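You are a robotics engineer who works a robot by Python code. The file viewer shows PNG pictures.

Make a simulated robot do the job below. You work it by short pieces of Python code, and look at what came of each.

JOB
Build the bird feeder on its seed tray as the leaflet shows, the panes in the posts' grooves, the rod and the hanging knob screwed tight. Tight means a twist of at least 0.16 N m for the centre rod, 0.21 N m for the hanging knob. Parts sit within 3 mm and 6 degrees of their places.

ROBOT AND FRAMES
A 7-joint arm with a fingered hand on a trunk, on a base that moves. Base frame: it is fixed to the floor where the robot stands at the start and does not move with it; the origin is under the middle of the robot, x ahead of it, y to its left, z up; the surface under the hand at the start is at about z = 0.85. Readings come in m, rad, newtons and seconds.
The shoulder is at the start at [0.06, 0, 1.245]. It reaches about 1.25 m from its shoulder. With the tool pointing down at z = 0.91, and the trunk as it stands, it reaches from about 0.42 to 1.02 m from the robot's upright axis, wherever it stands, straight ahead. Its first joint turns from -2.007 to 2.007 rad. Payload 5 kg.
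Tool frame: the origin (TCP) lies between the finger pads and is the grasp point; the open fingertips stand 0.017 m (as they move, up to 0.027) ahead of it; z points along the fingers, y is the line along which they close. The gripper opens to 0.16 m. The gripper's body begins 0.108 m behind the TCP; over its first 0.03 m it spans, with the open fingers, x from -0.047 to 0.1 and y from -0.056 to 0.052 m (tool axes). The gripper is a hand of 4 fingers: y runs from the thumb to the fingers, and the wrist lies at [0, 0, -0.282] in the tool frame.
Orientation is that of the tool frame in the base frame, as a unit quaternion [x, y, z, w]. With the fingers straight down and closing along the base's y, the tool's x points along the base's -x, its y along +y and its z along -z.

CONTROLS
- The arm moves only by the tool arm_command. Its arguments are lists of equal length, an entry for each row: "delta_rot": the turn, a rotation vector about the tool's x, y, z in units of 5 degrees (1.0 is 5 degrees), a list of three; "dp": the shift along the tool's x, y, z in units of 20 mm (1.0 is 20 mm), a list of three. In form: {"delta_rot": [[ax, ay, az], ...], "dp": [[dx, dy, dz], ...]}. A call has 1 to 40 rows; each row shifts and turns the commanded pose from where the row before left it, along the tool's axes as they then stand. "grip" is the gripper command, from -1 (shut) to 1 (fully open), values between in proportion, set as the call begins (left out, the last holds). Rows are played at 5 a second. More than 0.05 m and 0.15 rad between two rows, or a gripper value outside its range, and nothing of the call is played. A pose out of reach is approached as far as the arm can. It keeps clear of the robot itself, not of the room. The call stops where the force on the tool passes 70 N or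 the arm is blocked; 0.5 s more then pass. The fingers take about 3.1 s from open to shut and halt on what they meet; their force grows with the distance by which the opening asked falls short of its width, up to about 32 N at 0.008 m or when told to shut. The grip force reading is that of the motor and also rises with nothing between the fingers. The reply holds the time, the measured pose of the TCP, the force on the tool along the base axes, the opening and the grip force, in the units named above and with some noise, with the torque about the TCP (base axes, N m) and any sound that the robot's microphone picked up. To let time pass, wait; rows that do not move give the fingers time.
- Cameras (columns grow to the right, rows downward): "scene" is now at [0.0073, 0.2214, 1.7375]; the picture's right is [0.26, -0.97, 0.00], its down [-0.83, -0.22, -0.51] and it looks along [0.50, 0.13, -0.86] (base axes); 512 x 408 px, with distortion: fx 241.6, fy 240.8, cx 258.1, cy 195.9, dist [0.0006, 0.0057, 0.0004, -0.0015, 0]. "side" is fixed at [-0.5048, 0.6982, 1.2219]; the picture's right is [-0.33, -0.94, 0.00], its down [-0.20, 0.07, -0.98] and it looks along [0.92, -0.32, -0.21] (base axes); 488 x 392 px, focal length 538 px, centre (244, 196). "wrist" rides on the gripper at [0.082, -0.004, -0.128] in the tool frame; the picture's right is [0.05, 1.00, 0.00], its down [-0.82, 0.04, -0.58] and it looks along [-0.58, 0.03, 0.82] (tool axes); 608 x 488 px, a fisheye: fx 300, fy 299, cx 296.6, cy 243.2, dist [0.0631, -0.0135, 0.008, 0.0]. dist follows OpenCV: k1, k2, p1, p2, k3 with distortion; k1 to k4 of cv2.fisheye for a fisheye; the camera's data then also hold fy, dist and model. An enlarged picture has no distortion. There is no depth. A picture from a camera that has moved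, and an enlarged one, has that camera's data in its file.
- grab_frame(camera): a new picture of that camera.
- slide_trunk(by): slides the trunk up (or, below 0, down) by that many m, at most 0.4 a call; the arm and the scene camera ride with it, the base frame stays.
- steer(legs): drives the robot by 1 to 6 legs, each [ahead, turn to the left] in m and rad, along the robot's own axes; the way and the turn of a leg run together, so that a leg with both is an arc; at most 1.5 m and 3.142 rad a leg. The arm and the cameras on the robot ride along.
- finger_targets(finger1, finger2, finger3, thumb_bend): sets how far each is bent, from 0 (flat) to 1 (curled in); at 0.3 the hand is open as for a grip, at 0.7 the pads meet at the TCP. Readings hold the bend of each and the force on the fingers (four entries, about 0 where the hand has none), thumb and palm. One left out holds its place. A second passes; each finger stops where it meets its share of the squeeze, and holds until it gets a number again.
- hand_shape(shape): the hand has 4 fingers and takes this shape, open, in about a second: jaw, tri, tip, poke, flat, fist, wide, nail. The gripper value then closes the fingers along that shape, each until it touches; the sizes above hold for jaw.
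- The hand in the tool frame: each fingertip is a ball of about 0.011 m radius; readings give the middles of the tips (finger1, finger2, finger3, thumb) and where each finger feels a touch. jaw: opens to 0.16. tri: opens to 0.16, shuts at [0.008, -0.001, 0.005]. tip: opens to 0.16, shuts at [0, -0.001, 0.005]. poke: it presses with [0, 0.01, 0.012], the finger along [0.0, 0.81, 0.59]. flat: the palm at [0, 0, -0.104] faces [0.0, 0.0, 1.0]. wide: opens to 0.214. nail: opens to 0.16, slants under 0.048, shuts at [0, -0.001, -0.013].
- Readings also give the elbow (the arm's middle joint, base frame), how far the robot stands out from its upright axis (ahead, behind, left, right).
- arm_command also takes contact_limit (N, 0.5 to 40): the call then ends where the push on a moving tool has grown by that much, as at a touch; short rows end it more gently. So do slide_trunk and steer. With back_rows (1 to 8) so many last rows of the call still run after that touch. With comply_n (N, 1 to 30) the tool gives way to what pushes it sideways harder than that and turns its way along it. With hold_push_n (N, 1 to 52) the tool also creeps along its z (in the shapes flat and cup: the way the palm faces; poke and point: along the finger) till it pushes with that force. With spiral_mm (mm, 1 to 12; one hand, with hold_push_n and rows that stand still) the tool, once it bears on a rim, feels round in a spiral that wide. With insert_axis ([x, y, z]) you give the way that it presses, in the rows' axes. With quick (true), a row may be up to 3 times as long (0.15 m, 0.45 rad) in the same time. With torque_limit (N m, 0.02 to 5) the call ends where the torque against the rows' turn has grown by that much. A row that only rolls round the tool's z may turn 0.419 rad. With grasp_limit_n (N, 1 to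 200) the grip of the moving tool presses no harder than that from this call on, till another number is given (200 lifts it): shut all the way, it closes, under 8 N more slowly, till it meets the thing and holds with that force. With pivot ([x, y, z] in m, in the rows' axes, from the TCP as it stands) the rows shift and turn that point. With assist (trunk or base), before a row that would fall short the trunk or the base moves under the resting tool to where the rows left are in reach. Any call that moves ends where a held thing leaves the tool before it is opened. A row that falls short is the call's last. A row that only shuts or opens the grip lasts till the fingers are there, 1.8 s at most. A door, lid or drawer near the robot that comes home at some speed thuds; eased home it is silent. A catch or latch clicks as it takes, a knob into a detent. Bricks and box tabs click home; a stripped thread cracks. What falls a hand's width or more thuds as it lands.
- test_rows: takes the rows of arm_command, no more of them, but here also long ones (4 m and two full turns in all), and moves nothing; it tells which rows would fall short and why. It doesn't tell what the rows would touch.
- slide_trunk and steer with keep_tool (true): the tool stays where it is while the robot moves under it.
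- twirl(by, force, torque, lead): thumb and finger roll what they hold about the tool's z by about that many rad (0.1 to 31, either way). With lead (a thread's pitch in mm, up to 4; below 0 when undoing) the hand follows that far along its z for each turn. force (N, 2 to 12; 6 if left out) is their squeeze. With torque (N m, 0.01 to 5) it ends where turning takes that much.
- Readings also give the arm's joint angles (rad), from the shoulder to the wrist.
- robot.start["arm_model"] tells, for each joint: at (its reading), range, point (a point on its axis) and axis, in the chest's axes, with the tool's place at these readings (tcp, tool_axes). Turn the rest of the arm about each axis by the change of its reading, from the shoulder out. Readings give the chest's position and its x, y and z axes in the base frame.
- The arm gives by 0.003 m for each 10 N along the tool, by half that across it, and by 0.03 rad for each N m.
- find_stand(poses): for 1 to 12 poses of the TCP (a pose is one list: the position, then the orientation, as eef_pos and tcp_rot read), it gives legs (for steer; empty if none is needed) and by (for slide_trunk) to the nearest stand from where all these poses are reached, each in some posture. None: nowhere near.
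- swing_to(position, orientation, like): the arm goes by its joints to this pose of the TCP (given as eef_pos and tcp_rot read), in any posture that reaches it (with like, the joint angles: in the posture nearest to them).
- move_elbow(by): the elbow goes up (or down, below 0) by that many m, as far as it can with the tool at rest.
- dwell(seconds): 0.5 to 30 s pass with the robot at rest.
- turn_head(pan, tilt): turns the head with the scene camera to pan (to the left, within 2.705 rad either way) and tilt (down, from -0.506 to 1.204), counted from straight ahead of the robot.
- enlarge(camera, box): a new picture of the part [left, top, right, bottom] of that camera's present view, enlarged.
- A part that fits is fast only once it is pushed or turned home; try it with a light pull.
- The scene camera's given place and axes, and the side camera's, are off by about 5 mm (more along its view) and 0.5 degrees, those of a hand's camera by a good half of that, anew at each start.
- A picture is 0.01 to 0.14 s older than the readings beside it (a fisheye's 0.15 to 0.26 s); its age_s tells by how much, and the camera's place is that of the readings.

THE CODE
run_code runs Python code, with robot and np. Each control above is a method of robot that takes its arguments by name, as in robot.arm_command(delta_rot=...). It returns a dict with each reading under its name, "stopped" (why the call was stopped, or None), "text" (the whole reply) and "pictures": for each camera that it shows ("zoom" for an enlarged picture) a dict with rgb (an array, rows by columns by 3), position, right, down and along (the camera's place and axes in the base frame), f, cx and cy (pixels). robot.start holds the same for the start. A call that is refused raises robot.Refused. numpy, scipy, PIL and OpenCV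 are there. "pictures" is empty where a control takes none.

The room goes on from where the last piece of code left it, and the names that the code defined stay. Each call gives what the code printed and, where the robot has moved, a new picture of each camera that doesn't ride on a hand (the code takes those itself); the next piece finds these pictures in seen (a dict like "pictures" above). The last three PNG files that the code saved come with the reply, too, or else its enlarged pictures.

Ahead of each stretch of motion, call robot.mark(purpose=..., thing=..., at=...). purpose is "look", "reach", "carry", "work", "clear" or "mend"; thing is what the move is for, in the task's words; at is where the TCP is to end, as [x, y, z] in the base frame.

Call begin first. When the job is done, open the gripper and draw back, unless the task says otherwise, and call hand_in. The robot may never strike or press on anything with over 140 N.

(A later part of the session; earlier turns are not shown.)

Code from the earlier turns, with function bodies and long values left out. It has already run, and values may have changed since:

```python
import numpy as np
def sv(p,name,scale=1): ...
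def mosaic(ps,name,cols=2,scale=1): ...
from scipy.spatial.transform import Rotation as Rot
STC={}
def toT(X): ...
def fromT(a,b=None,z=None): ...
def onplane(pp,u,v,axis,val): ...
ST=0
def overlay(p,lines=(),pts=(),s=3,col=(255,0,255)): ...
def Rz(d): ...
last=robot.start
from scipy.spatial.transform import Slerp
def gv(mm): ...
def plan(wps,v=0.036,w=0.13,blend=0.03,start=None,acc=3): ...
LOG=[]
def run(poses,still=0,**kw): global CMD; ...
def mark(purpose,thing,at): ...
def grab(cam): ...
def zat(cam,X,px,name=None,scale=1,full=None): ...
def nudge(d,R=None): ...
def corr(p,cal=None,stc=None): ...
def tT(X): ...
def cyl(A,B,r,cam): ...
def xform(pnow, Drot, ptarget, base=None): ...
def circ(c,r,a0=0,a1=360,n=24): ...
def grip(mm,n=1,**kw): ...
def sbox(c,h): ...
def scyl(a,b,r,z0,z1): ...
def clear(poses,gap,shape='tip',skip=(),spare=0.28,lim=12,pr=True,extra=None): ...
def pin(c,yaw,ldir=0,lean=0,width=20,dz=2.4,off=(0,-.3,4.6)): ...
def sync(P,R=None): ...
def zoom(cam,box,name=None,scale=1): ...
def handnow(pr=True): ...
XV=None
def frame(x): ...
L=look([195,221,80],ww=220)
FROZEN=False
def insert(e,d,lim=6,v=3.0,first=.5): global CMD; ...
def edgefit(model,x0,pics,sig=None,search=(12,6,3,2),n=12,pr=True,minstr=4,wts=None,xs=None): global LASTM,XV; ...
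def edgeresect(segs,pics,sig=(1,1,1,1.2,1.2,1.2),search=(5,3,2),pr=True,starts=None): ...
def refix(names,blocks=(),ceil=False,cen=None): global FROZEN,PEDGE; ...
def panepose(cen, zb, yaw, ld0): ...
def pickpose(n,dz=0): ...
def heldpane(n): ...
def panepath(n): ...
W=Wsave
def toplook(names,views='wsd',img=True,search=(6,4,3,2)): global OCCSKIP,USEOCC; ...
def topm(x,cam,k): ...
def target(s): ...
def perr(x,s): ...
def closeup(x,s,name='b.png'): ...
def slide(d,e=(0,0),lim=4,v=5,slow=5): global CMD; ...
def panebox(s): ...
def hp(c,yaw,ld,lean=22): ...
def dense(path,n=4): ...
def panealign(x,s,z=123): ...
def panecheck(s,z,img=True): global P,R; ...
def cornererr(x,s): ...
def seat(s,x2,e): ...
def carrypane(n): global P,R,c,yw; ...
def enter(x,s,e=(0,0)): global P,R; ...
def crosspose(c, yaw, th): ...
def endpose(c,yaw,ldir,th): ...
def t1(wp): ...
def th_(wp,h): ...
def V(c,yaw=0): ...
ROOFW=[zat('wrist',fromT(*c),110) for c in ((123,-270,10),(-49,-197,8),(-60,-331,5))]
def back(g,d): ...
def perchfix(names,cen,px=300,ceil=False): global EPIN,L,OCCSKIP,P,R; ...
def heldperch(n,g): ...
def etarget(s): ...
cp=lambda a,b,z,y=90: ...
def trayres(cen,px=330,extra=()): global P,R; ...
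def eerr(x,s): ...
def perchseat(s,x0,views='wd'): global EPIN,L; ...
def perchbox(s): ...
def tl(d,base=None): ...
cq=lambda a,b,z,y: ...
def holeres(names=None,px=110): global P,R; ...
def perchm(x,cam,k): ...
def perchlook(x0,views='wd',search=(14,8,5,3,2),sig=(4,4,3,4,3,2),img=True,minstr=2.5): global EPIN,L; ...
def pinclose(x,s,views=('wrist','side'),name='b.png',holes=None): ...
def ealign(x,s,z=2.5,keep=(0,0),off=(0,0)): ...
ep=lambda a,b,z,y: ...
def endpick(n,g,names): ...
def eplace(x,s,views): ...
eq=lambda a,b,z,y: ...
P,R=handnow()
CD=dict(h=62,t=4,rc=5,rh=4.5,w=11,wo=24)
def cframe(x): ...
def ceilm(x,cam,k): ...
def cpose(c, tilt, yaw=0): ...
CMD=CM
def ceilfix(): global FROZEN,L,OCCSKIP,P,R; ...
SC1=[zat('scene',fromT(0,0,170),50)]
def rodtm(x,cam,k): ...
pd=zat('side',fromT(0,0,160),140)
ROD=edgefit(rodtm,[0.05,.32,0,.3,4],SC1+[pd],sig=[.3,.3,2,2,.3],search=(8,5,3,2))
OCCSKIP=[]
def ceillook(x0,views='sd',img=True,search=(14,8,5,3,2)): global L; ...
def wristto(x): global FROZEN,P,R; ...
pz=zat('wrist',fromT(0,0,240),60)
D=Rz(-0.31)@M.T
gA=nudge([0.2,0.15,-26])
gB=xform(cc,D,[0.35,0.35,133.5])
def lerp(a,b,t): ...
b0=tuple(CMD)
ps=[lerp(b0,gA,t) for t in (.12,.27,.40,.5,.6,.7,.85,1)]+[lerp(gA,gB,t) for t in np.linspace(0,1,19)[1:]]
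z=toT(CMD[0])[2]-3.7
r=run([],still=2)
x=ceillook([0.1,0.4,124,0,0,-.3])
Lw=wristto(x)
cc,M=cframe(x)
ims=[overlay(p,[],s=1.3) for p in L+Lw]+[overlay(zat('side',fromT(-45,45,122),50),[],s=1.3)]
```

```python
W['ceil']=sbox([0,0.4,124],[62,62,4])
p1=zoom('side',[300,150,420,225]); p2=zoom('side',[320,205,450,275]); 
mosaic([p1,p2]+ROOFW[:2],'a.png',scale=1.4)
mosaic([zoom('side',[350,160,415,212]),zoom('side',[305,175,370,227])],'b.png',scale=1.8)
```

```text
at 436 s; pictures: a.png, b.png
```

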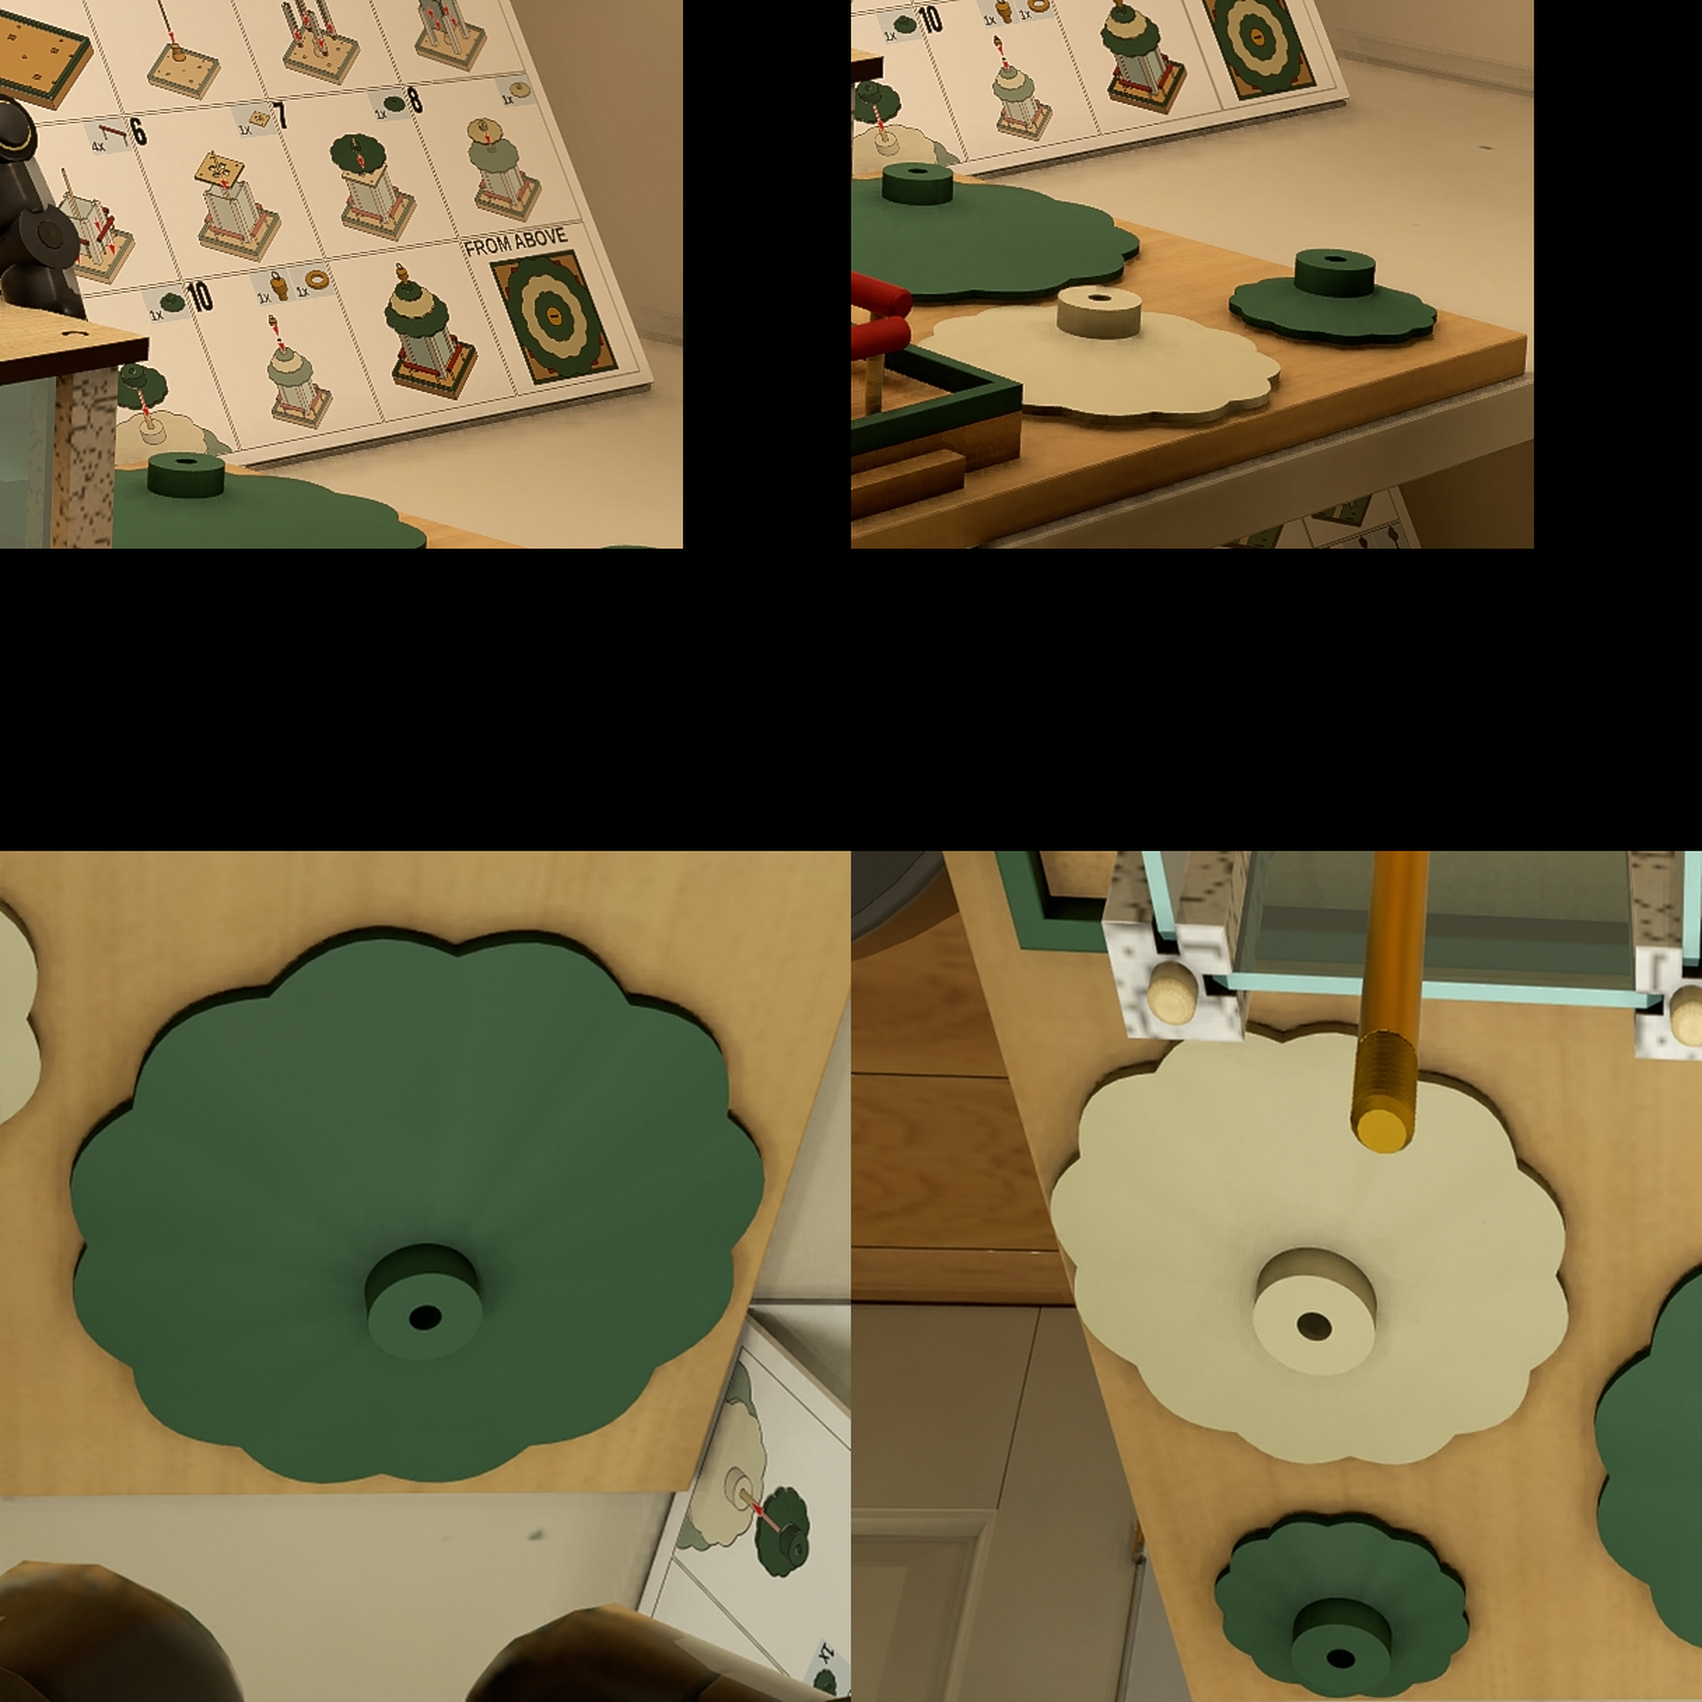

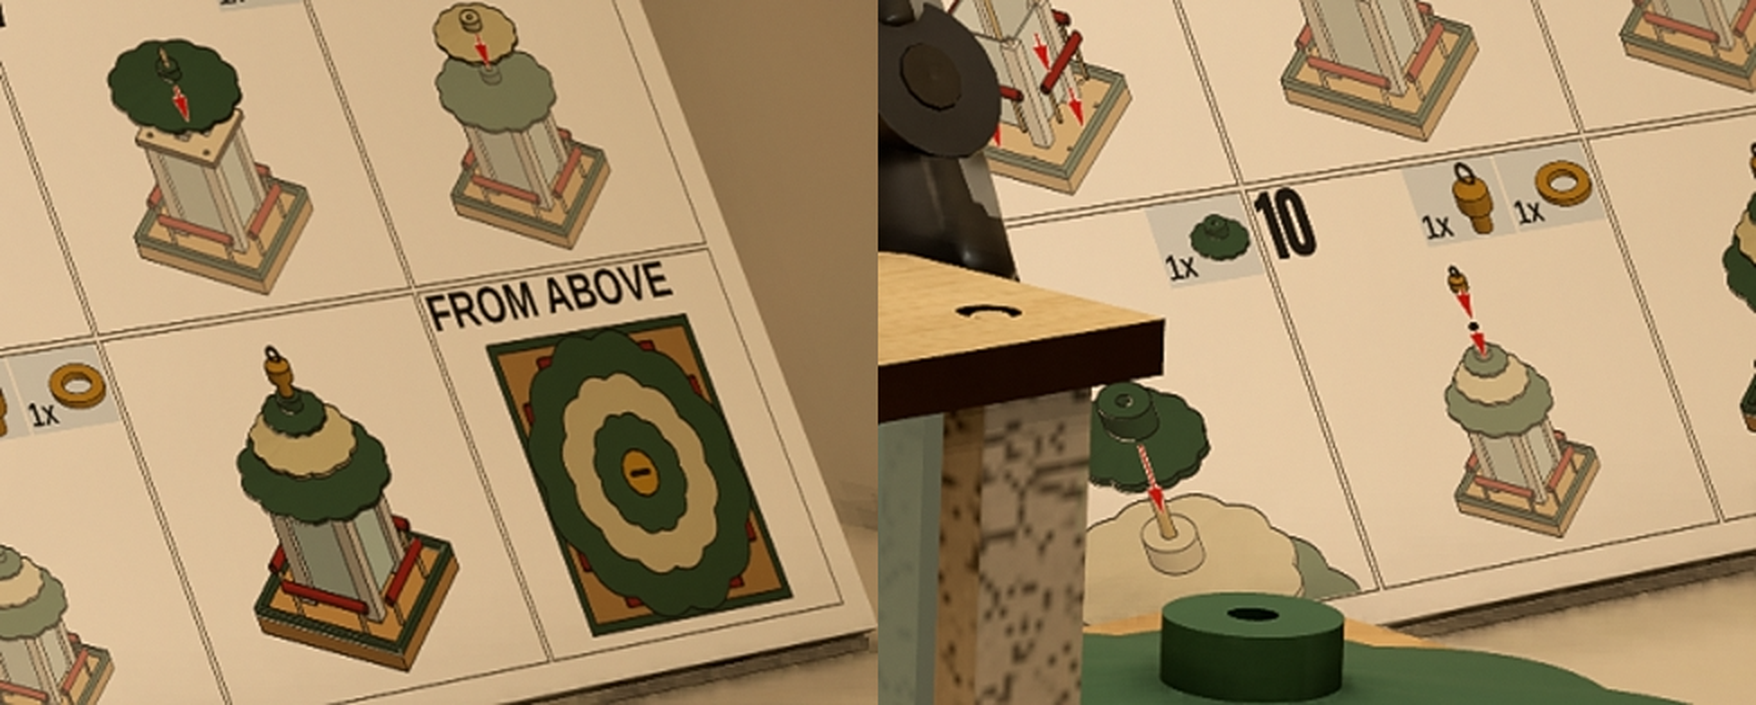

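```python
RD_={'big':[34.7,12,92,8,3,15,4.5],'mid':[30.5,12,63,5.5,3,15,4.5],'small':[26.5,12,37,3,3,15,4.5]}
RX={'big':np.array([123.3,-270.5,-18.3,0,0,0]),'mid':np.array([-49.3,-197.5,-18.3,0,0,0]),'small':np.array([-59.9,-331.1,-18.3,0,0,0])}
RN='big'; RPARTS='HRB'
def roofm(x,cam,k):
    c,M=frame(x[:6]); f=lambda *v:c+M@np.array(v,float); Hh,hs,R0,A,tk,rh,rb=x[6:13] if len(x)>6 else RD_[RN]
    cv_,Mv=frame(XV[:6] if XV is not None and not FROZEN else x[:6]); lc=(cam-cv_)@Mv; az=np.arctan2(lc[1],lc[0]); S=[]
    D0=RD_[RN]; pol=lambda r,t,z:f(r*np.cos(t),r*np.sin(t),z)
    el=(lc[2]-D0[0])/np.hypot(*lc[:2])
    if 'H' in RPARTS:
        for t in np.arange(16)*np.pi/8:
            if el>.25 or np.cos(t+.1-az)<-.3: S.append((pol(rh,t,Hh),pol(rh,t+.2,Hh)))
        if el<1.5: S+=cyl(f(0,0,Hh-hs+2),f(0,0,Hh-2),rh,cam)
    if 'B' in RPARTS and el>.5:
        for t in np.arange(8)*np.pi/4: S.append((pol(rb,t,Hh),pol(rb,t+.3,Hh)))
    if 'S' in RPARTS:
        for t in az+np.array([-.9,-.5,-.1,.3,.7]): S.append((pol(rh,t,Hh-hs),pol(rh,t+.2,Hh-hs)))
    if 'R' in RPARTS:
        rr=lambda t:R0+A*abs(np.sin(6*t))
        for i in range(12):
            for u in (.12,.32,.56,.76):
                t0=(i+u)*np.pi/6; t1=t0+.12*np.pi/6; tm=(t0+t1)/2
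                Pm=np.array([(D0[2]+D0[3]*abs(np.sin(6*tm)))*np.cos(tm),(D0[2]+D0[3]*abs(np.sin(6*tm)))*np.sin(tm),D0[4]]); d=lc-Pm
                out=d[0]*np.cos(tm)+d[1]*np.sin(tm); slope=(D0[0]-D0[1]-D0[4])/(D0[2]-15)
                if d[2]+out*slope>.06*np.linalg.norm(d) and (out>0 or d[2]>-out*D0[0]/(D0[2]-15)*1.05 or abs(d[0]*np.sin(tm)-d[1]*np.cos(tm))>.45*np.hypot(*d[:2])): S.append((pol(rr(t0),t0,tk),pol(rr(t1),t1,tk)))
                if out>.45*np.hypot(*d[:2]) and out>.25*abs(d[2]) and 'U' in RPARTS: S.append((pol(rr(t0),t0,0),pol(rr(t1),t1,0)))
    return S
ims=[]
for i,n in enumerate(RX):
    RN=n; RPARTS='HRBS'; c_=fromT(*RX[n][:2],-5)
    Lp=[ROOFW[i],zat('side',c_,[110,90,60][i])]+([zat('scene',c_,[60,45,40][i])] if n!='big' else [])
    x=edgefit(roofm,np.r_[RX[n],RD_[n]],Lp,sig=[2,2,.1,.05,.05,3,2,2,4,3,1,1,.5],search=(24,16,10,6,4,3,2),n=3)
    RX[n]=x[:6]; RD_[n]=list(x[6:]); ims+=[overlay(p,[tT(np.array(S)) for S in roofm(x,toT(corr(p)['position']),0)],s=1.1) for p in Lp[:2]]
mosaic(ims,'a.png',cols=2)
xt=edgefit(lambda x,cam,k:circ([x[0],x[1],232],x[2],n=12),[0.3,0.4,3],SC1,sig=[2,2,.3],search=(5,3,2),n=2)
```

```text
fit [ 123.44 -269.82  -18.28   -0.01   -0.01    0.08   34.12   11.91   92.93    7.01    6.04   15.95    4.31] sd [0.05 0.09 0.1  0.04 0.04 0.09 0.14 0.15 0.15 0.2  0.13 0.06 0.09] n [234, 143] med px 0.15 inl 341
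fit [ -49.07 -197.05  -18.27    0.01    0.02    0.07   30.28   11.99   65.08    4.91    6.19   15.94    4.39] sd [0.04 0.05 0.1  0.04 0.04 0.11 0.12 0.11 0.13 0.17 0.11 0.05 0.08] n [230, 155, 134] med px 0.18 inl 434
fit [ -59.52 -329.97  -18.27   -0.     -0.03    0.21   26.14   11.93   39.04    2.84    6.11   15.99    4.29] sd [0.05 0.08 0.1  0.05 0.05 0.23 0.12 0.1  0.17 0.23 0.12 0.08 0.11] n [202, 156, 18] med px 0.25 inl 311
fit [0.87 0.42 2.76] sd [0.13 0.12 0.09] n [24] med px 0.08 inl 24
at 436 s; pictures: none, as the robot has not moved
```

```python
mosaic(ims,'c.png',cols=2,scale=.8)
RODT=np.array([0.85,0.40])
def scone(a,b,z0,Hh,R0):
    def f(P):
        r=np.hypot(P[:,0]-a,P[:,1]-b); sl=(Hh-18)/(R0-16); top=z0+6+np.clip(R0-r,0,R0-16)*sl
        d=np.c_[r-R0,np.maximum((P[:,2]-top)/np.hypot(1,sl),z0-P[:,2])]; return np.linalg.norm(np.maximum(d,0),axis=1)+np.minimum(d.max(1),0)
    return f
def setroof(n,a,b,z0):
    Hh=RD_[n][0]; W[n]=scone(a,b,z0,Hh,RD_[n][2]+RD_[n][3]); W[n+'hub']=scyl(a,b,16,z0,z0+Hh)
for n in RX: setroof(n,*RX[n][:3])
def hubpose(n,c,z0,yaw=0,dz=-2.2,ldir=0,lean=0):
    p,R=pin([c[0],c[1],z0+RD_[n][0]+dz],yaw,ldir,lean,width=30,dz=1.0,off=(0,-1.6,4.7)); return p,R
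for n in RX:
    for dz in (-1.5,-2.5):
        print(n,dz); clear([hubpose(n,RX[n],-18.3,dz=dz)],28,skip=(n+'hub',)); clear([hubpose(n,RX[n],-18.3,dz=dz)],44)
```

```text
big -1.5
clear: [('th', 'big', -0.7, 0), ('f2', 'big', 1.0, 0)]
clear: [('th', 'big', 0.6, 0), ('f2', 'big', 2.7, 0), ('th', 'bighub', 4.4, 0), ('f2', 'bighub', 7.6, 0)]
big -2.5
clear: [('th', 'big', -1.7, 0), ('f2', 'big', 0.0, 0)]
clear: [('th', 'big', -0.4, 0), ('f2', 'big', 1.7, 0), ('th', 'bighub', 4.4, 0), ('f2', 'bighub', 7.6, 0)]
mid -1.5
clear: [('f3', 'perchR', -12.0, 0), ('f1', 'rimR', -7.8, 0), ('f3', 'rimR', -7.8, 0), ('th', 'mid', -0.5, 0), ('f1', 'perchN', 0.9, 0), ('f2', 'mid', 1.3, 0), ('f1', 'tray', 2.1, 0), ('f3', 'tray', 2.1, 0), ('f1', 'rimN', 2.3, 0), ('f1', 'perchR', 8.3, 0)]
clear: [('f3', 'perchR', -12.0, 0), ('f1', 'rimR', -7.8, 0), ('f3', 'rimR', -7.8, 0), ('f1', 'perchN', 0.9, 0), ('th', 'mid', 1.1, 0), ('f1', 'tray', 2.1, 0), ('f3', 'tray', 2.1, 0), ('f1', 'rimN', 2.3, 0), ('f2', 'mid', 3.2, 0), ('th', 'midhub', 4.4, 0)]
mid -2.5
clear: [('f3', 'perchR', -12.9, 0), ('f1', 'rimR', -8.8, 0), ('f3', 'rimR', -8.8, 0), ('th', 'mid', -1.5, 0), ('f2', 'mid', 0.3, 0), ('f1', 'perchN', 0.9, 0), ('f1', 'tray', 1.1, 0), ('f3', 'tray', 1.1, 0), ('f1', 'rimN', 2.1, 0), ('f1', 'perchR', 8.2, 0)]
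clear: [('f3', 'perchR', -12.9, 0), ('f1', 'rimR', -8.8, 0), ('f3', 'rimR', -8.8, 0), ('th', 'mid', 0.1, 0), ('f1', 'perchN', 0.9, 0), ('f1', 'tray', 1.1, 0), ('f3', 'tray', 1.1, 0), ('f1', 'rimN', 2.1, 0), ('f2', 'mid', 2.3, 0), ('th', 'midhub', 4.4, 0)]
small -1.5
clear: [('th', 'small', -0.0, 0), ('f2', 'small', 1.9, 0), ('f3', 'mid', 3.3, 0), ('f3', 'midhub', 5.3, 0), ('f1', 'mid', 6.2, 0)]
clear: [('th', 'small', 2.2, 0), ('f3', 'mid', 3.3, 0), ('th', 'smallhub', 4.4, 0), ('f2', 'small', 4.5, 0), ('f3', 'midhub', 5.3, 0), ('f1', 'mid', 6.2, 0), ('f2', 'smallhub', 7.6, 0), ('th', 'board', 11.9, 0)]
small -2.5
clear: [('th', 'small', -1.0, 0), ('f2', 'small', 1.0, 0), ('f3', 'mid', 2.4, 0), ('f3', 'midhub', 4.4, 0), ('f1', 'mid', 5.3, 0), ('th', 'board', 11.0, 0)]
clear: [('th', 'small', 1.3, 0), ('f3', 'mid', 2.4, 0), ('f2', 'small', 3.5, 0), ('f3', 'midhub', 4.4, 0), ('th', 'smallhub', 4.4, 0), ('f1', 'mid', 5.3, 0), ('f2', 'smallhub', 7.6, 0), ('th', 'board', 10.9, 0)]
at 436 s; pictures: c.png
```

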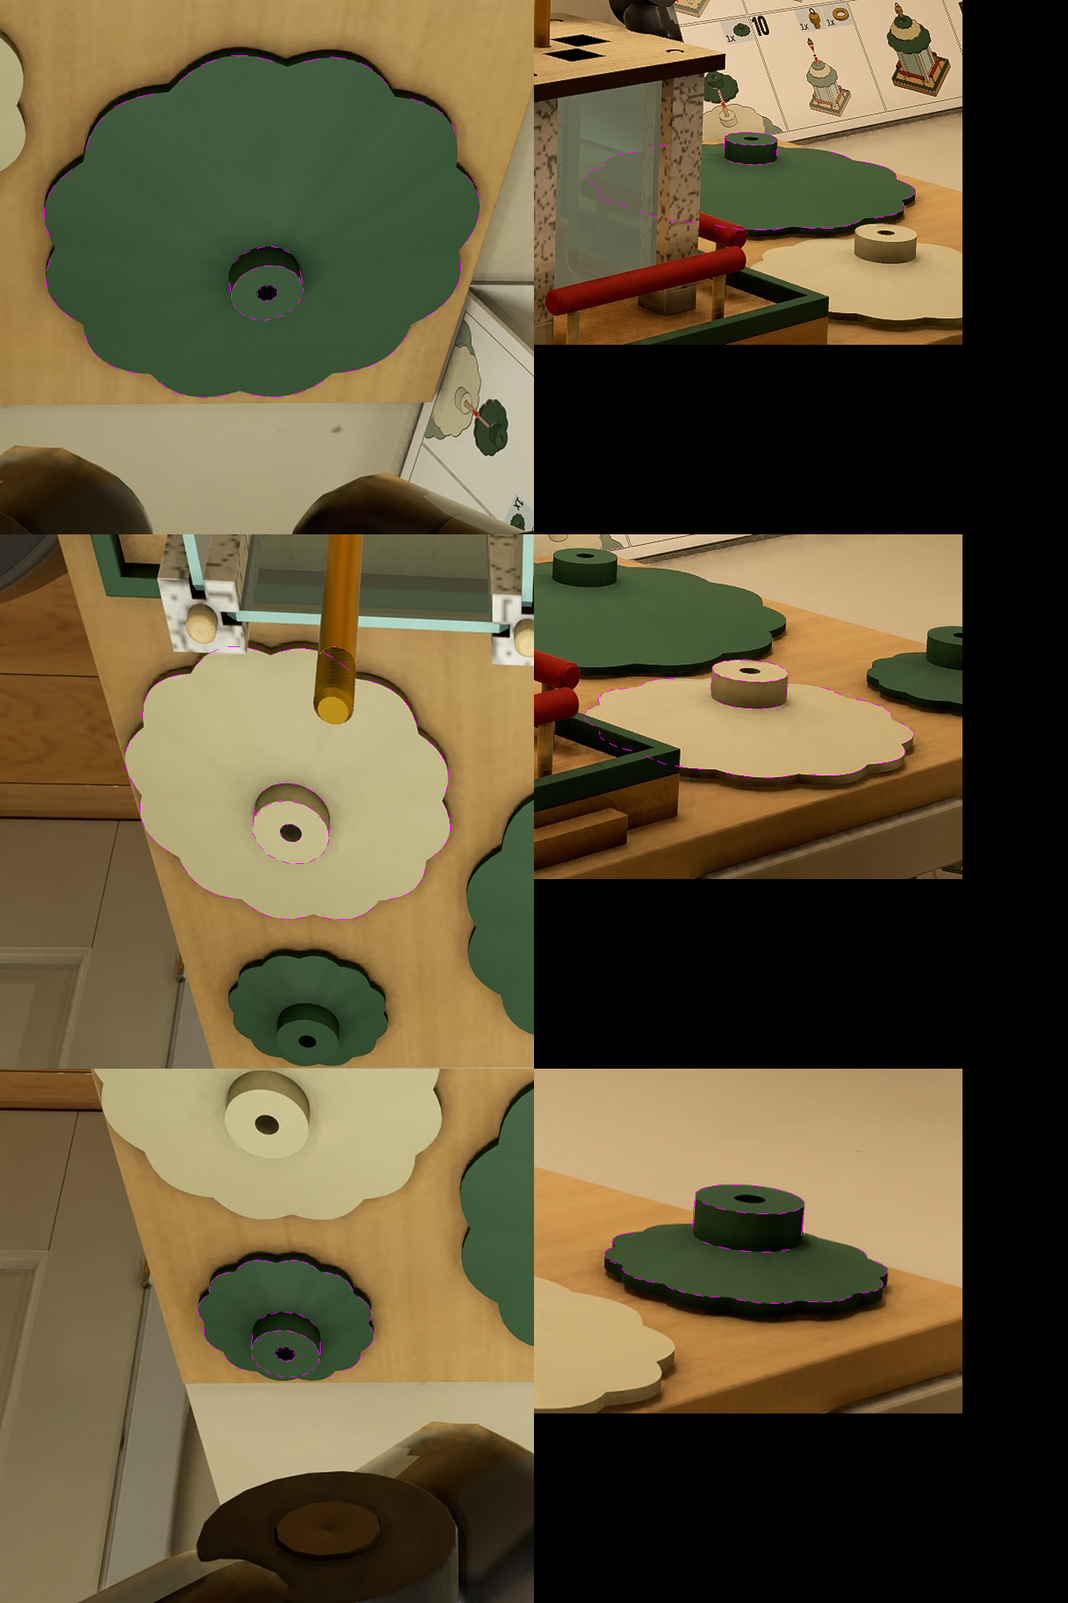

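```python
RN='big'; sync(P)
g=hubpose('big',RX['big'],-18.3,dz=-2.5); hov=(g[0]+[0,0,.032],g[1])
wp=[tl([0,0,-75]),endpose([125,-70,215],0,0,24),endpose([130,-240,130],0,0,6),hov]
path=plan(wp,v=0.036,w=0.13,blend=.03); o=clear(dense(path[:4]),138); o=clear(dense(path),138); clear(dense(path)[16:],44); t=t1(path+[g]); print(len(path),t)
assert t.startswith('every')
mark('clear','ceiling plate',wp[0][0]); r=grip(138)
mark('reach','big green roof',g[0]); r=run(path[:3]); r=run(path[3:],still=5,grip=gv(44))
def rooffix(n,px=380):
    global P,R,L,FROZEN,RN,RPARTS,OCCSKIP
    RN=n; RPARTS='HRBS'; L=[zat('wrist',fromT(*RX[n][:2],0),px)]; FROZEN=True
    segs=lambda cam:roofm(RX[n],cam,0)
    edgeresect(segs,L,sig=(2,2,2,1.2,1.2,1.2),search=(10,6,4,3,2),starts=[(0,0,0),(1.5,0,0),(1,1,0),(1,-1,0)]); P,R=handnow()
    overlay(L[0],[tT(np.array(s)) for s in segs(toT(corr(L[0])['position']))],s=1.6).save('a.png'); FROZEN=False
rooffix('big')
```

```text
clear: [('th', 'ceil', 3.9, 0), ('f2', 'ceil', 8.1, 0)]
clear: [('th', 'ceil', 3.9, 0), ('f2', 'ceil', 8.1, 0)]
clear: all > 12
16 every row is in reach
t 437.8 T [  1.    2.7 127.4] yaw -0.76 ldir -2 lean 34.68 | err mm [-0.4 -0.2  0.2] F [ 0.8 -0.5  0.1] M [-0.01  0.    0.02] gap 140.7 gf 0.1 
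   > mean force: [0.07, 0.36, 0.5]
   > joints allow a turn about the tool's z of: [1.92, -4.538]
t 438.9 T [ 38.6  -0.5 179.4] yaw -0.76 ldir -2 lean 34.45 | err mm [-1.5 -0.  -0.7] F [-0.1  1.   0.3] M [-0.   -0.01  0.  ] gap 138.3 gf 0.1 
   > joints allow a turn about the tool's z of: [1.92, -4.538]
t 442.6 T [ 122.9 -269.3   49.1] yaw -0.09 ldir -93 lean 1.27 | err mm [-0.6 -1.  -0.9] F [0.2 0.5 0. ] M [0.01 0.01 0.04] gap 43.1 gf 0.0 
   > mean force: [0.04, 0.0, -0.06]
   > joints allow a turn about the tool's z of: [2.793, -4.189]
fit [ 2.67  5.88 -5.31  0.24 -0.04 -0.1 ] sd [0.15 0.2  0.22 1.19 1.18 1.16] n [140] med px 0.52 inl 75
  true hand [ 123.82 -262.71   43.49] yaw 0.06 ldir -95 lean 1.33 | cam-read [ 121.16 -268.59   48.81] | cmd [ 123.44 -268.32   50.05] yaw 0.00 ldir -90 lean 1.15
at 443 s; pictures: scene, side, a.png
```

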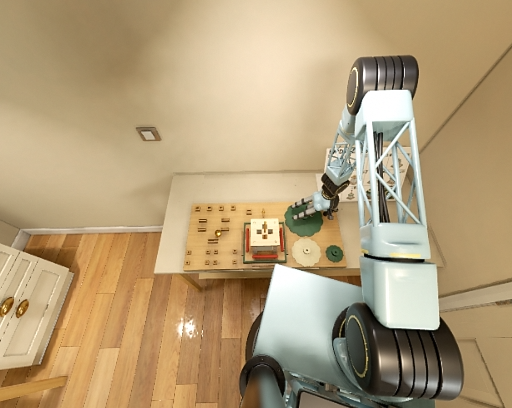

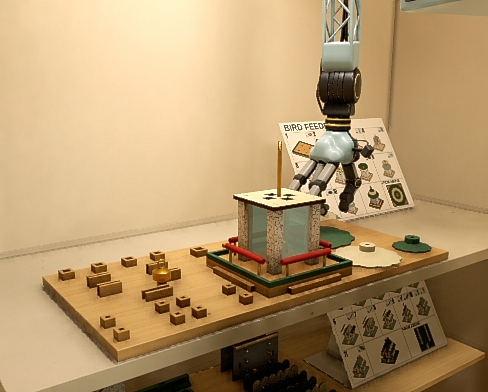

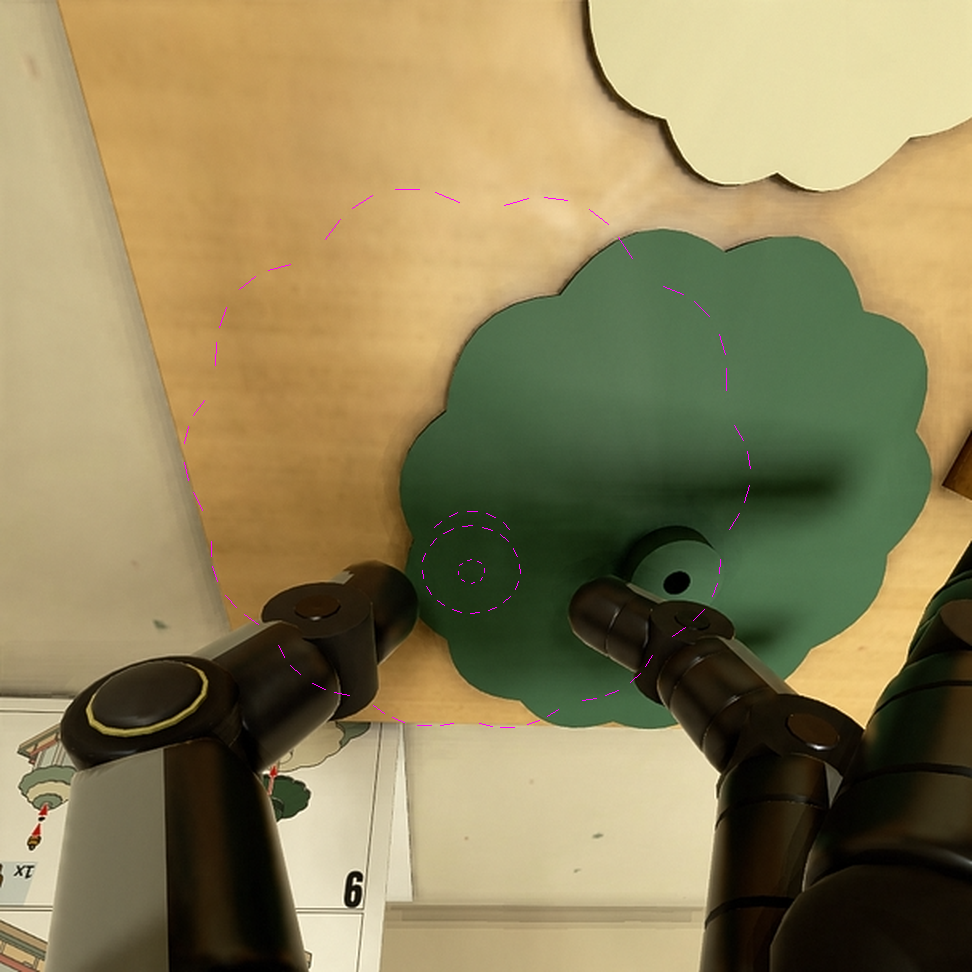

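```python
STC.pop(('wrist',ST),None); FROZEN=False
for l in LOG[-3:]: print([s for s in l['text'].split('\n') if 'sound' in s or 'hear' in s], l['force'], l['stopped'])
fw=grab('wrist'); pw=zat('wrist',fromT(123,-205,0),380,full=fw); ps=zat('scene',fromT(100,-205,0),70); pd=zat('side',fromT(60,-230,0),130)
mosaic([pw,ps,pd,zat('scene',fromT(0,0,0),200)],'a.png',scale=1.3)
```

```text
[] [0.9, -0.3, 0.1] None
[] [-0.4, 0.9, 0.3] None
[] [0.1, 0.5, 0.0] None
at 443 s; pictures: a.png
```

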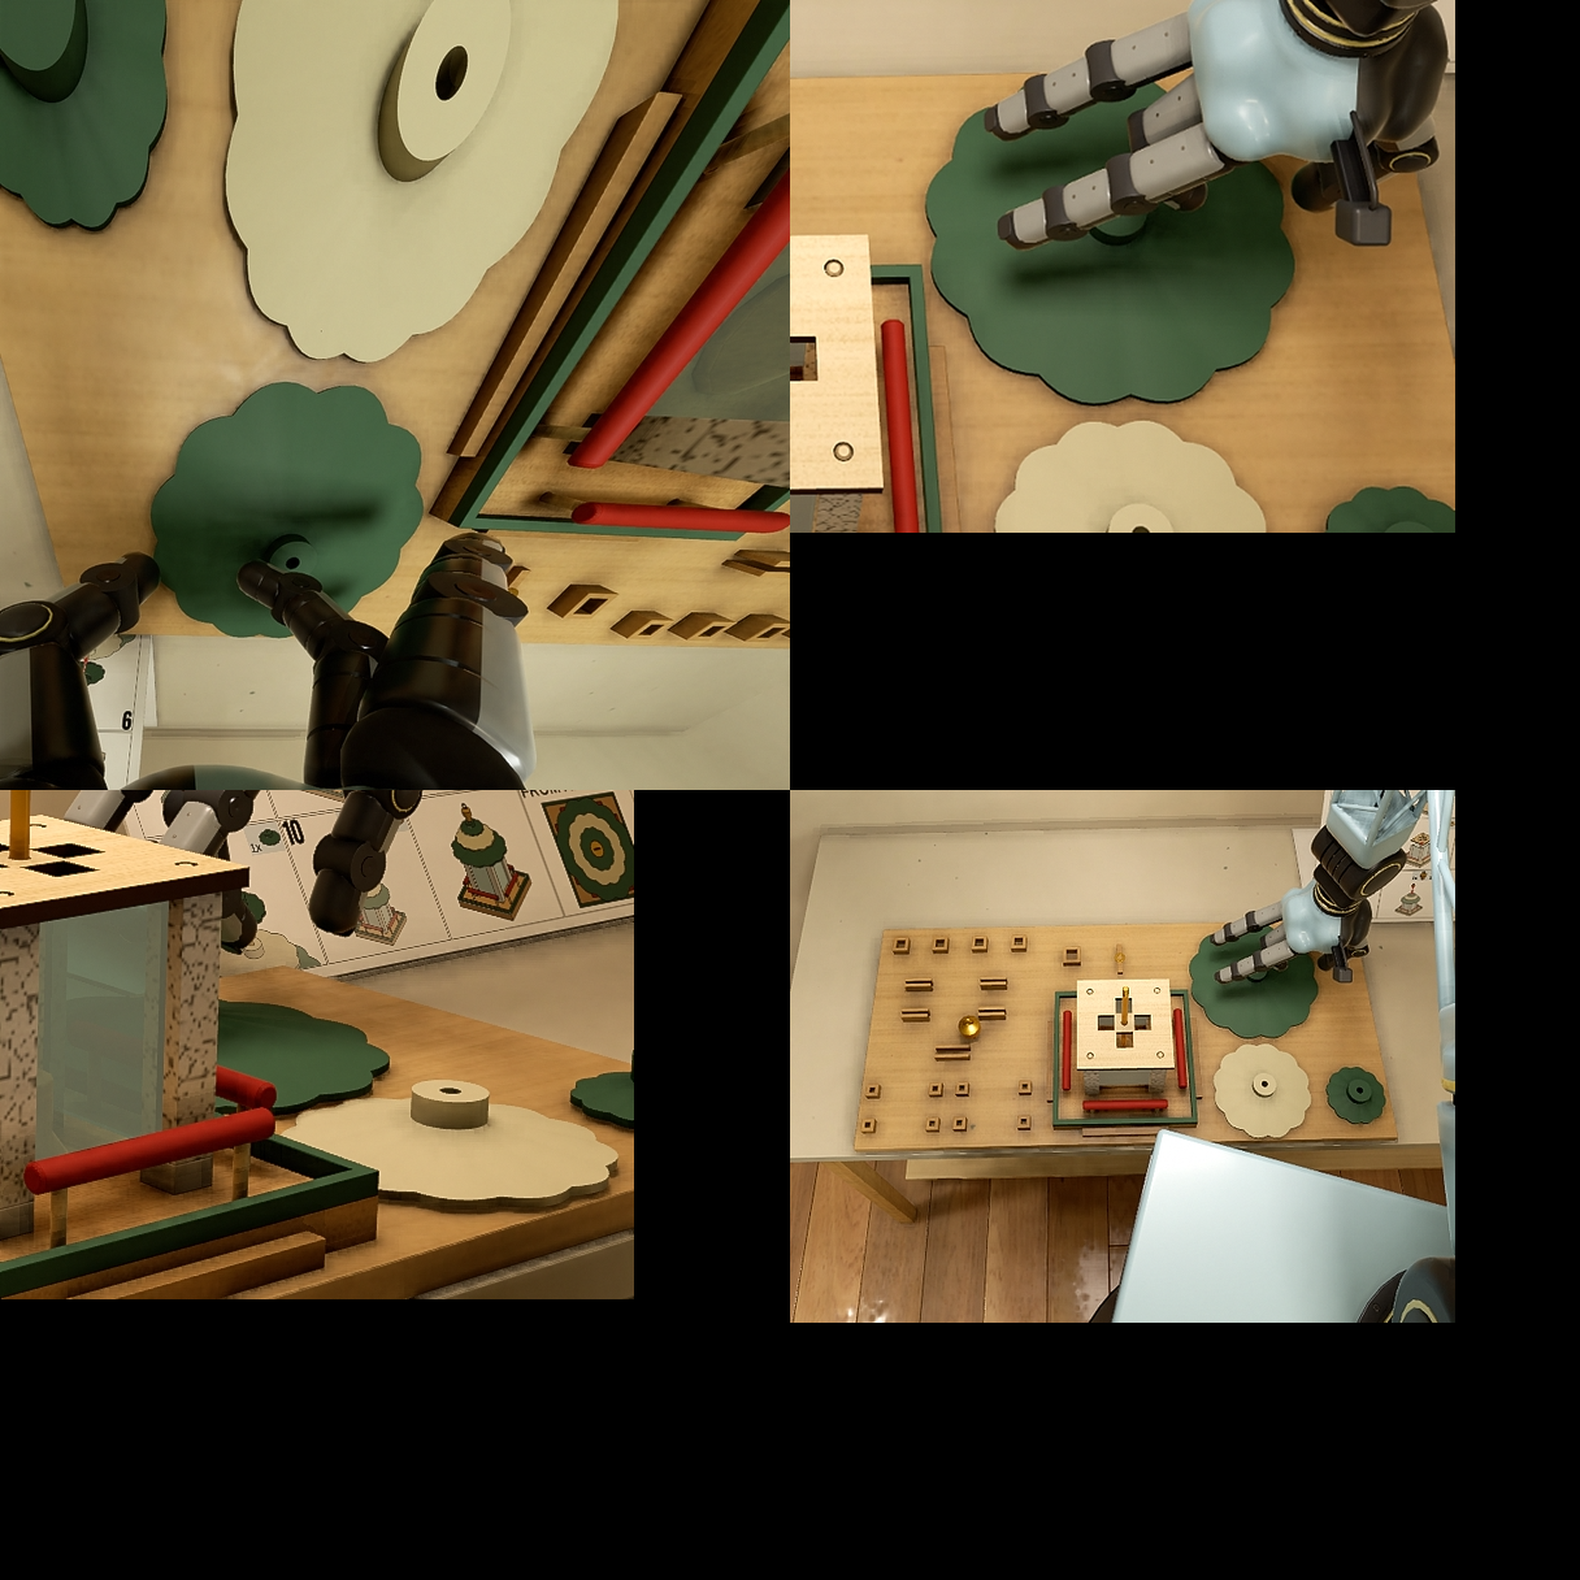

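```python
RN='big'; RPARTS='HRBS'
print(onplane((pw,1.3,0,0),293,562,2,15.8))
c0=onplane((pw,1.3,0,0),293,562,2,15.8)
x=edgefit(roofm,[c0[0],c0[1],-18.3,0,0,0],[ps,pw],sig=[5,5,.1,.05,.05,5],search=(24,16,10,6,4,3,2),n=3,wts=[1,.3])
RPARTS='R'; x=edgefit(roofm,x,[ps],sig=[5,5,.02,.02,.02,5],search=(6,4,3,2),n=3)
RX['big']=x; setroof('big',*x[:3]); rooffix('big',px=330)
for yaw in (0,-15,-30,-60):
    g=hubpose('big',RX['big'],-18.3,yaw=yaw,dz=-2.5); print(yaw); clear([g,(g[0]+[0,0,.03],g[1])],44)
```

```text
[ 124.3 -204.6   15.8]
fit [ 124.81 -204.15  -18.31   -0.02    0.01    0.41] sd [0.14 0.11 0.1  0.05 0.05 0.2 ] n [115, 169] med px 0.19 inl 259
fit [ 124.66 -204.13  -18.31   -0.03    0.01    0.38] sd [0.13 0.11 0.02 0.02 0.02 0.19] n [108] med px 0.17 inl 88
fit [-0.64  0.65 -0.28 -1.89 -0.48  0.22] sd [0.08 0.07 0.09 0.8  0.76 0.84] n [655] med px 0.18 inl 568
  true hand [ 120.52 -267.94   48.52] yaw 0.08 ldir -97 lean 1.21 | cam-read [ 121.16 -268.59   48.81] | cmd [ 123.44 -268.32   50.05] yaw 0.00 ldir -90 lean 1.15
0
clear: [('f1', 'rimF', -1.4, 0), ('f1', 'rimR', -1.4, 0), ('th', 'big', -0.3, 0), ('f2', 'big', 1.7, 0), ('th', 'bighub', 4.4, 0), ('f1', 'tray', 6.7, 0), ('f2', 'bighub', 7.6, 0)]
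-15
clear: [('th', 'big', -0.3, 0), ('f2', 'big', 1.7, 0), ('th', 'bighub', 4.4, 0), ('f2', 'bighub', 7.6, 0), ('f1', 'rimF', 10.7, 0), ('f1', 'rimR', 10.7, 0)]
-30
clear: [('th', 'big', -0.3, 0), ('f2', 'big', 1.7, 0), ('th', 'bighub', 4.4, 0), ('f2', 'bighub', 7.6, 0)]
-60
clear: [('th', 'big', -0.3, 0), ('f2', 'big', 1.7, 0), ('th', 'bighub', 4.4, 0), ('f2', 'bighub', 7.6, 0)]
at 443 s; pictures: a.png
```

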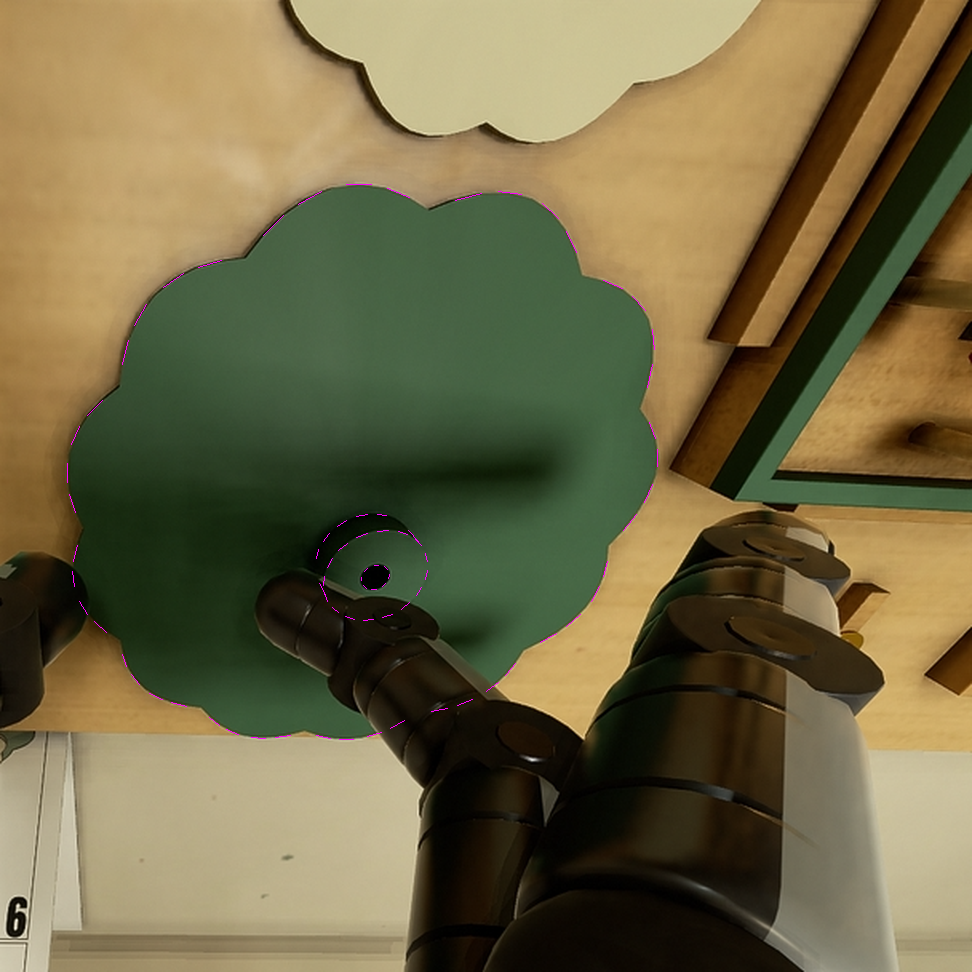

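```python
sync(P); g=hubpose('big',RX['big'],-18.3,yaw=-30,dz=-2.5); hov=(g[0]+[0,0,.02],g[1])
path=plan([(g[0]+[0,0,.031],g[1]),hov],v=0.025,w=0.13,blend=.01); clear(dense(path),44)
mark('reach','big green roof',g[0]); r=run(path,still=5); rooffix('big',px=330)
```

```text
clear: [('th', 'bighub', 11.7, 27)]
t 445.1 T [ 125.8 -204.1   38.8] yaw -30.19 ldir -119 lean 1.15 | err mm [ 0.4 -1.3  0.8] F [-0.3 -0.6 -1.2] M [-0.02 -0.01 -0.01] gap 43.1 gf 0.1 
   > mean force: [-0.03, 0.08, -0.41]
   > joints allow a turn about the tool's z of: [2.269, -4.712]
fit [-2.09  0.94 -0.31 -0.29  0.84 -0.55] sd [0.04 0.04 0.04 0.59 0.58 0.61] n [802] med px 0.08 inl 799
  true hand [ 125.22 -202.4    38.53] yaw -29.98 ldir -122 lean 1.17 | cam-read [ 127.3  -203.34   38.84] | cmd [ 125.42 -202.82   38.05] yaw -30.00 ldir -120 lean 1.15
at 445 s; pictures: scene, side, a.png
```

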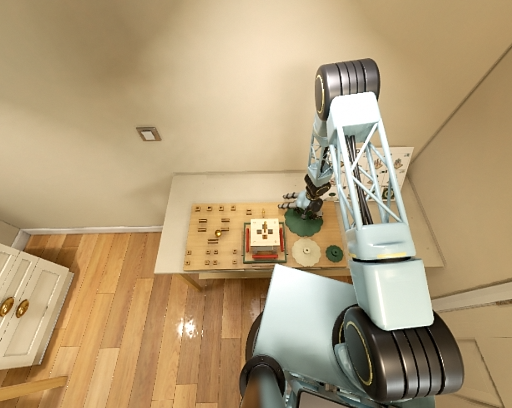

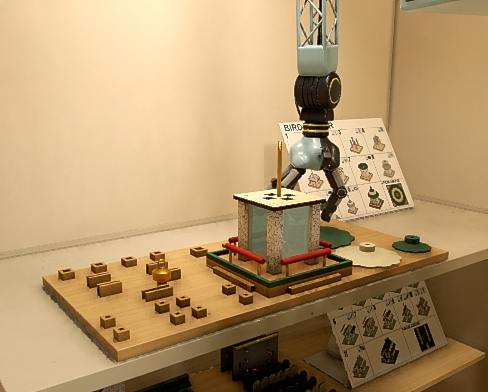

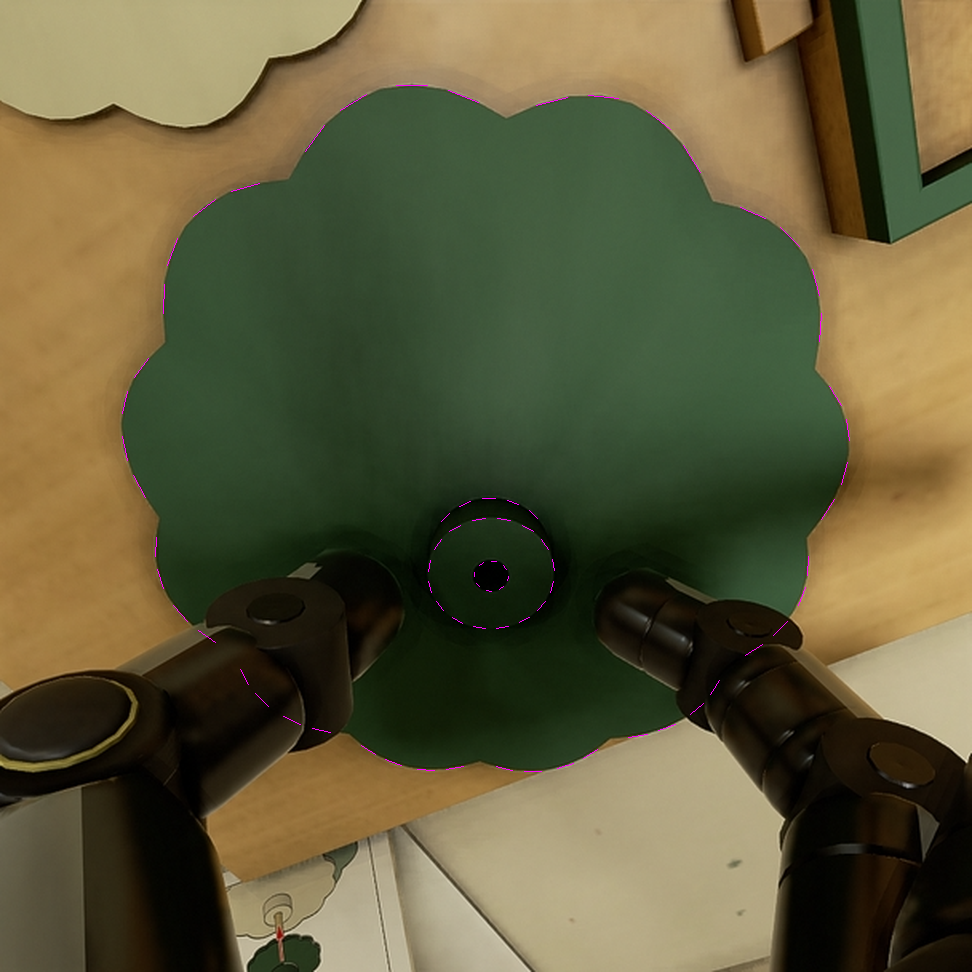

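```python
def hubpick(n,g,force):
    sync(P); g2=(g[0]-[0,0,.0008],g[1]); b0=tuple(CMD)
    r=run([lerp(b0,g2,t) for t in (.2,.45,.7,.85,.94,1)],contact_limit=3.5)
    if r['stopped']: CMD[:]=list(g)
    r=run([],still=2); rooffix(n,px=330)
    tips=np.array(last['fingertips'])[[1,3]]; X=toT(P+tips@R.T); print('tips',X.round(1).tolist(),'hub',RX[n][:2].round(1),'top',RD_[n][0]-18.3,last['finger forces'])
    hubc=R.T@(fromT(*RX[n][:2],RD_[n][0]-18.3)-P)*1000; print('hub top in tool',hubc.round(2))
    if abs(hubc[0])<1.8 and hubc[2]<3.2:
        r=grip(0,grasp_limit_n=force); print(r['fingertips'],r['finger forces'],r['bend']); return True
    return False
ok=hubpick('big',g,28)
p=zat('wrist',fromT(*RX['big'][:2],12),160); sv(p,'b.png',1.5)
```

```text
t 446.7 T [ 127.2 -205.1   18.6] yaw -30.08 ldir -119 lean 1.15 | err mm [ 1.8 -2.3  1.4] F [ 0.3 -0.2  0.7] M [-0.05  0.    0.01] gap 43.1 gf 0.1 
   > touch: [-, -, -, [0.0054, -0.0391, 0.0185]]
   > joints allow a turn about the tool's z of: [2.269, -4.712]
t 447.1 T [ 127.1 -205.1   18.5] yaw -30.08 ldir -119 lean 1.15 | err mm [ 1.7 -2.3  1.3] F [1.  0.  1.1] M [-0.04  0.03  0.01] gap 43.1 gf 0.1 
   > mean force: [0.25, -0.13, 1.16]
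   > touch: [-, -, -, [0.0042, -0.0385, 0.0193]]
   > joints allow a turn about the tool's z of: [2.269, -4.712]
fit [-2.22  1.87 -0.28 -6.14  4.53  5.42] sd [0.03 0.03 0.04 0.57 0.54 0.62] n [794] med px 0.12 inl 789
  true hand [ 126.35 -202.79   17.82] yaw -29.67 ldir -115 lean 0.77 | cam-read [ 128.57 -204.67   18.11] | cmd [ 125.42 -202.82   17.25] yaw -30.00 ldir -120 lean 1.15
tips [[142.6, -174.6, 10.7], [109.8, -233.1, 13.7]] hub [ 124.7 -204.1] top 15.823122491886917 [0.1, 0.1, 0.0, 0.0, 0.9, 0.0]
hub top in tool [ 0.8  -2.02  1.97]
t 447.8 T [ 126.5 -205.    19.6] yaw -30.08 ldir -119 lean 1.15 | err mm [ 1.1 -2.2  2.4] F [-0.   0.2  4.5] M [-0.05  0.03  0.02] gap 31.7 gf 0.0 
   > mean force: [0.19, -0.6, 2.77]
   > touch: [-, [-0.0004, 0.0255, 0.0186], -, [0.0059, -0.0335, 0.019]]
   > joints allow a turn about the tool's z of: [2.269, -4.712]
[[0.03, 0.1219, -0.012], [0.0005, 0.0265, 0.008], [-0.0294, 0.1248, -0.0154], [0.0002, -0.0299, 0.005]] [0.0, 2.6, 0.0, 0.0, 3.0, 0.0] [0.03, 0.62, 0.01, 0.62]
at 448 s; pictures: scene, side, a.png, b.png
```

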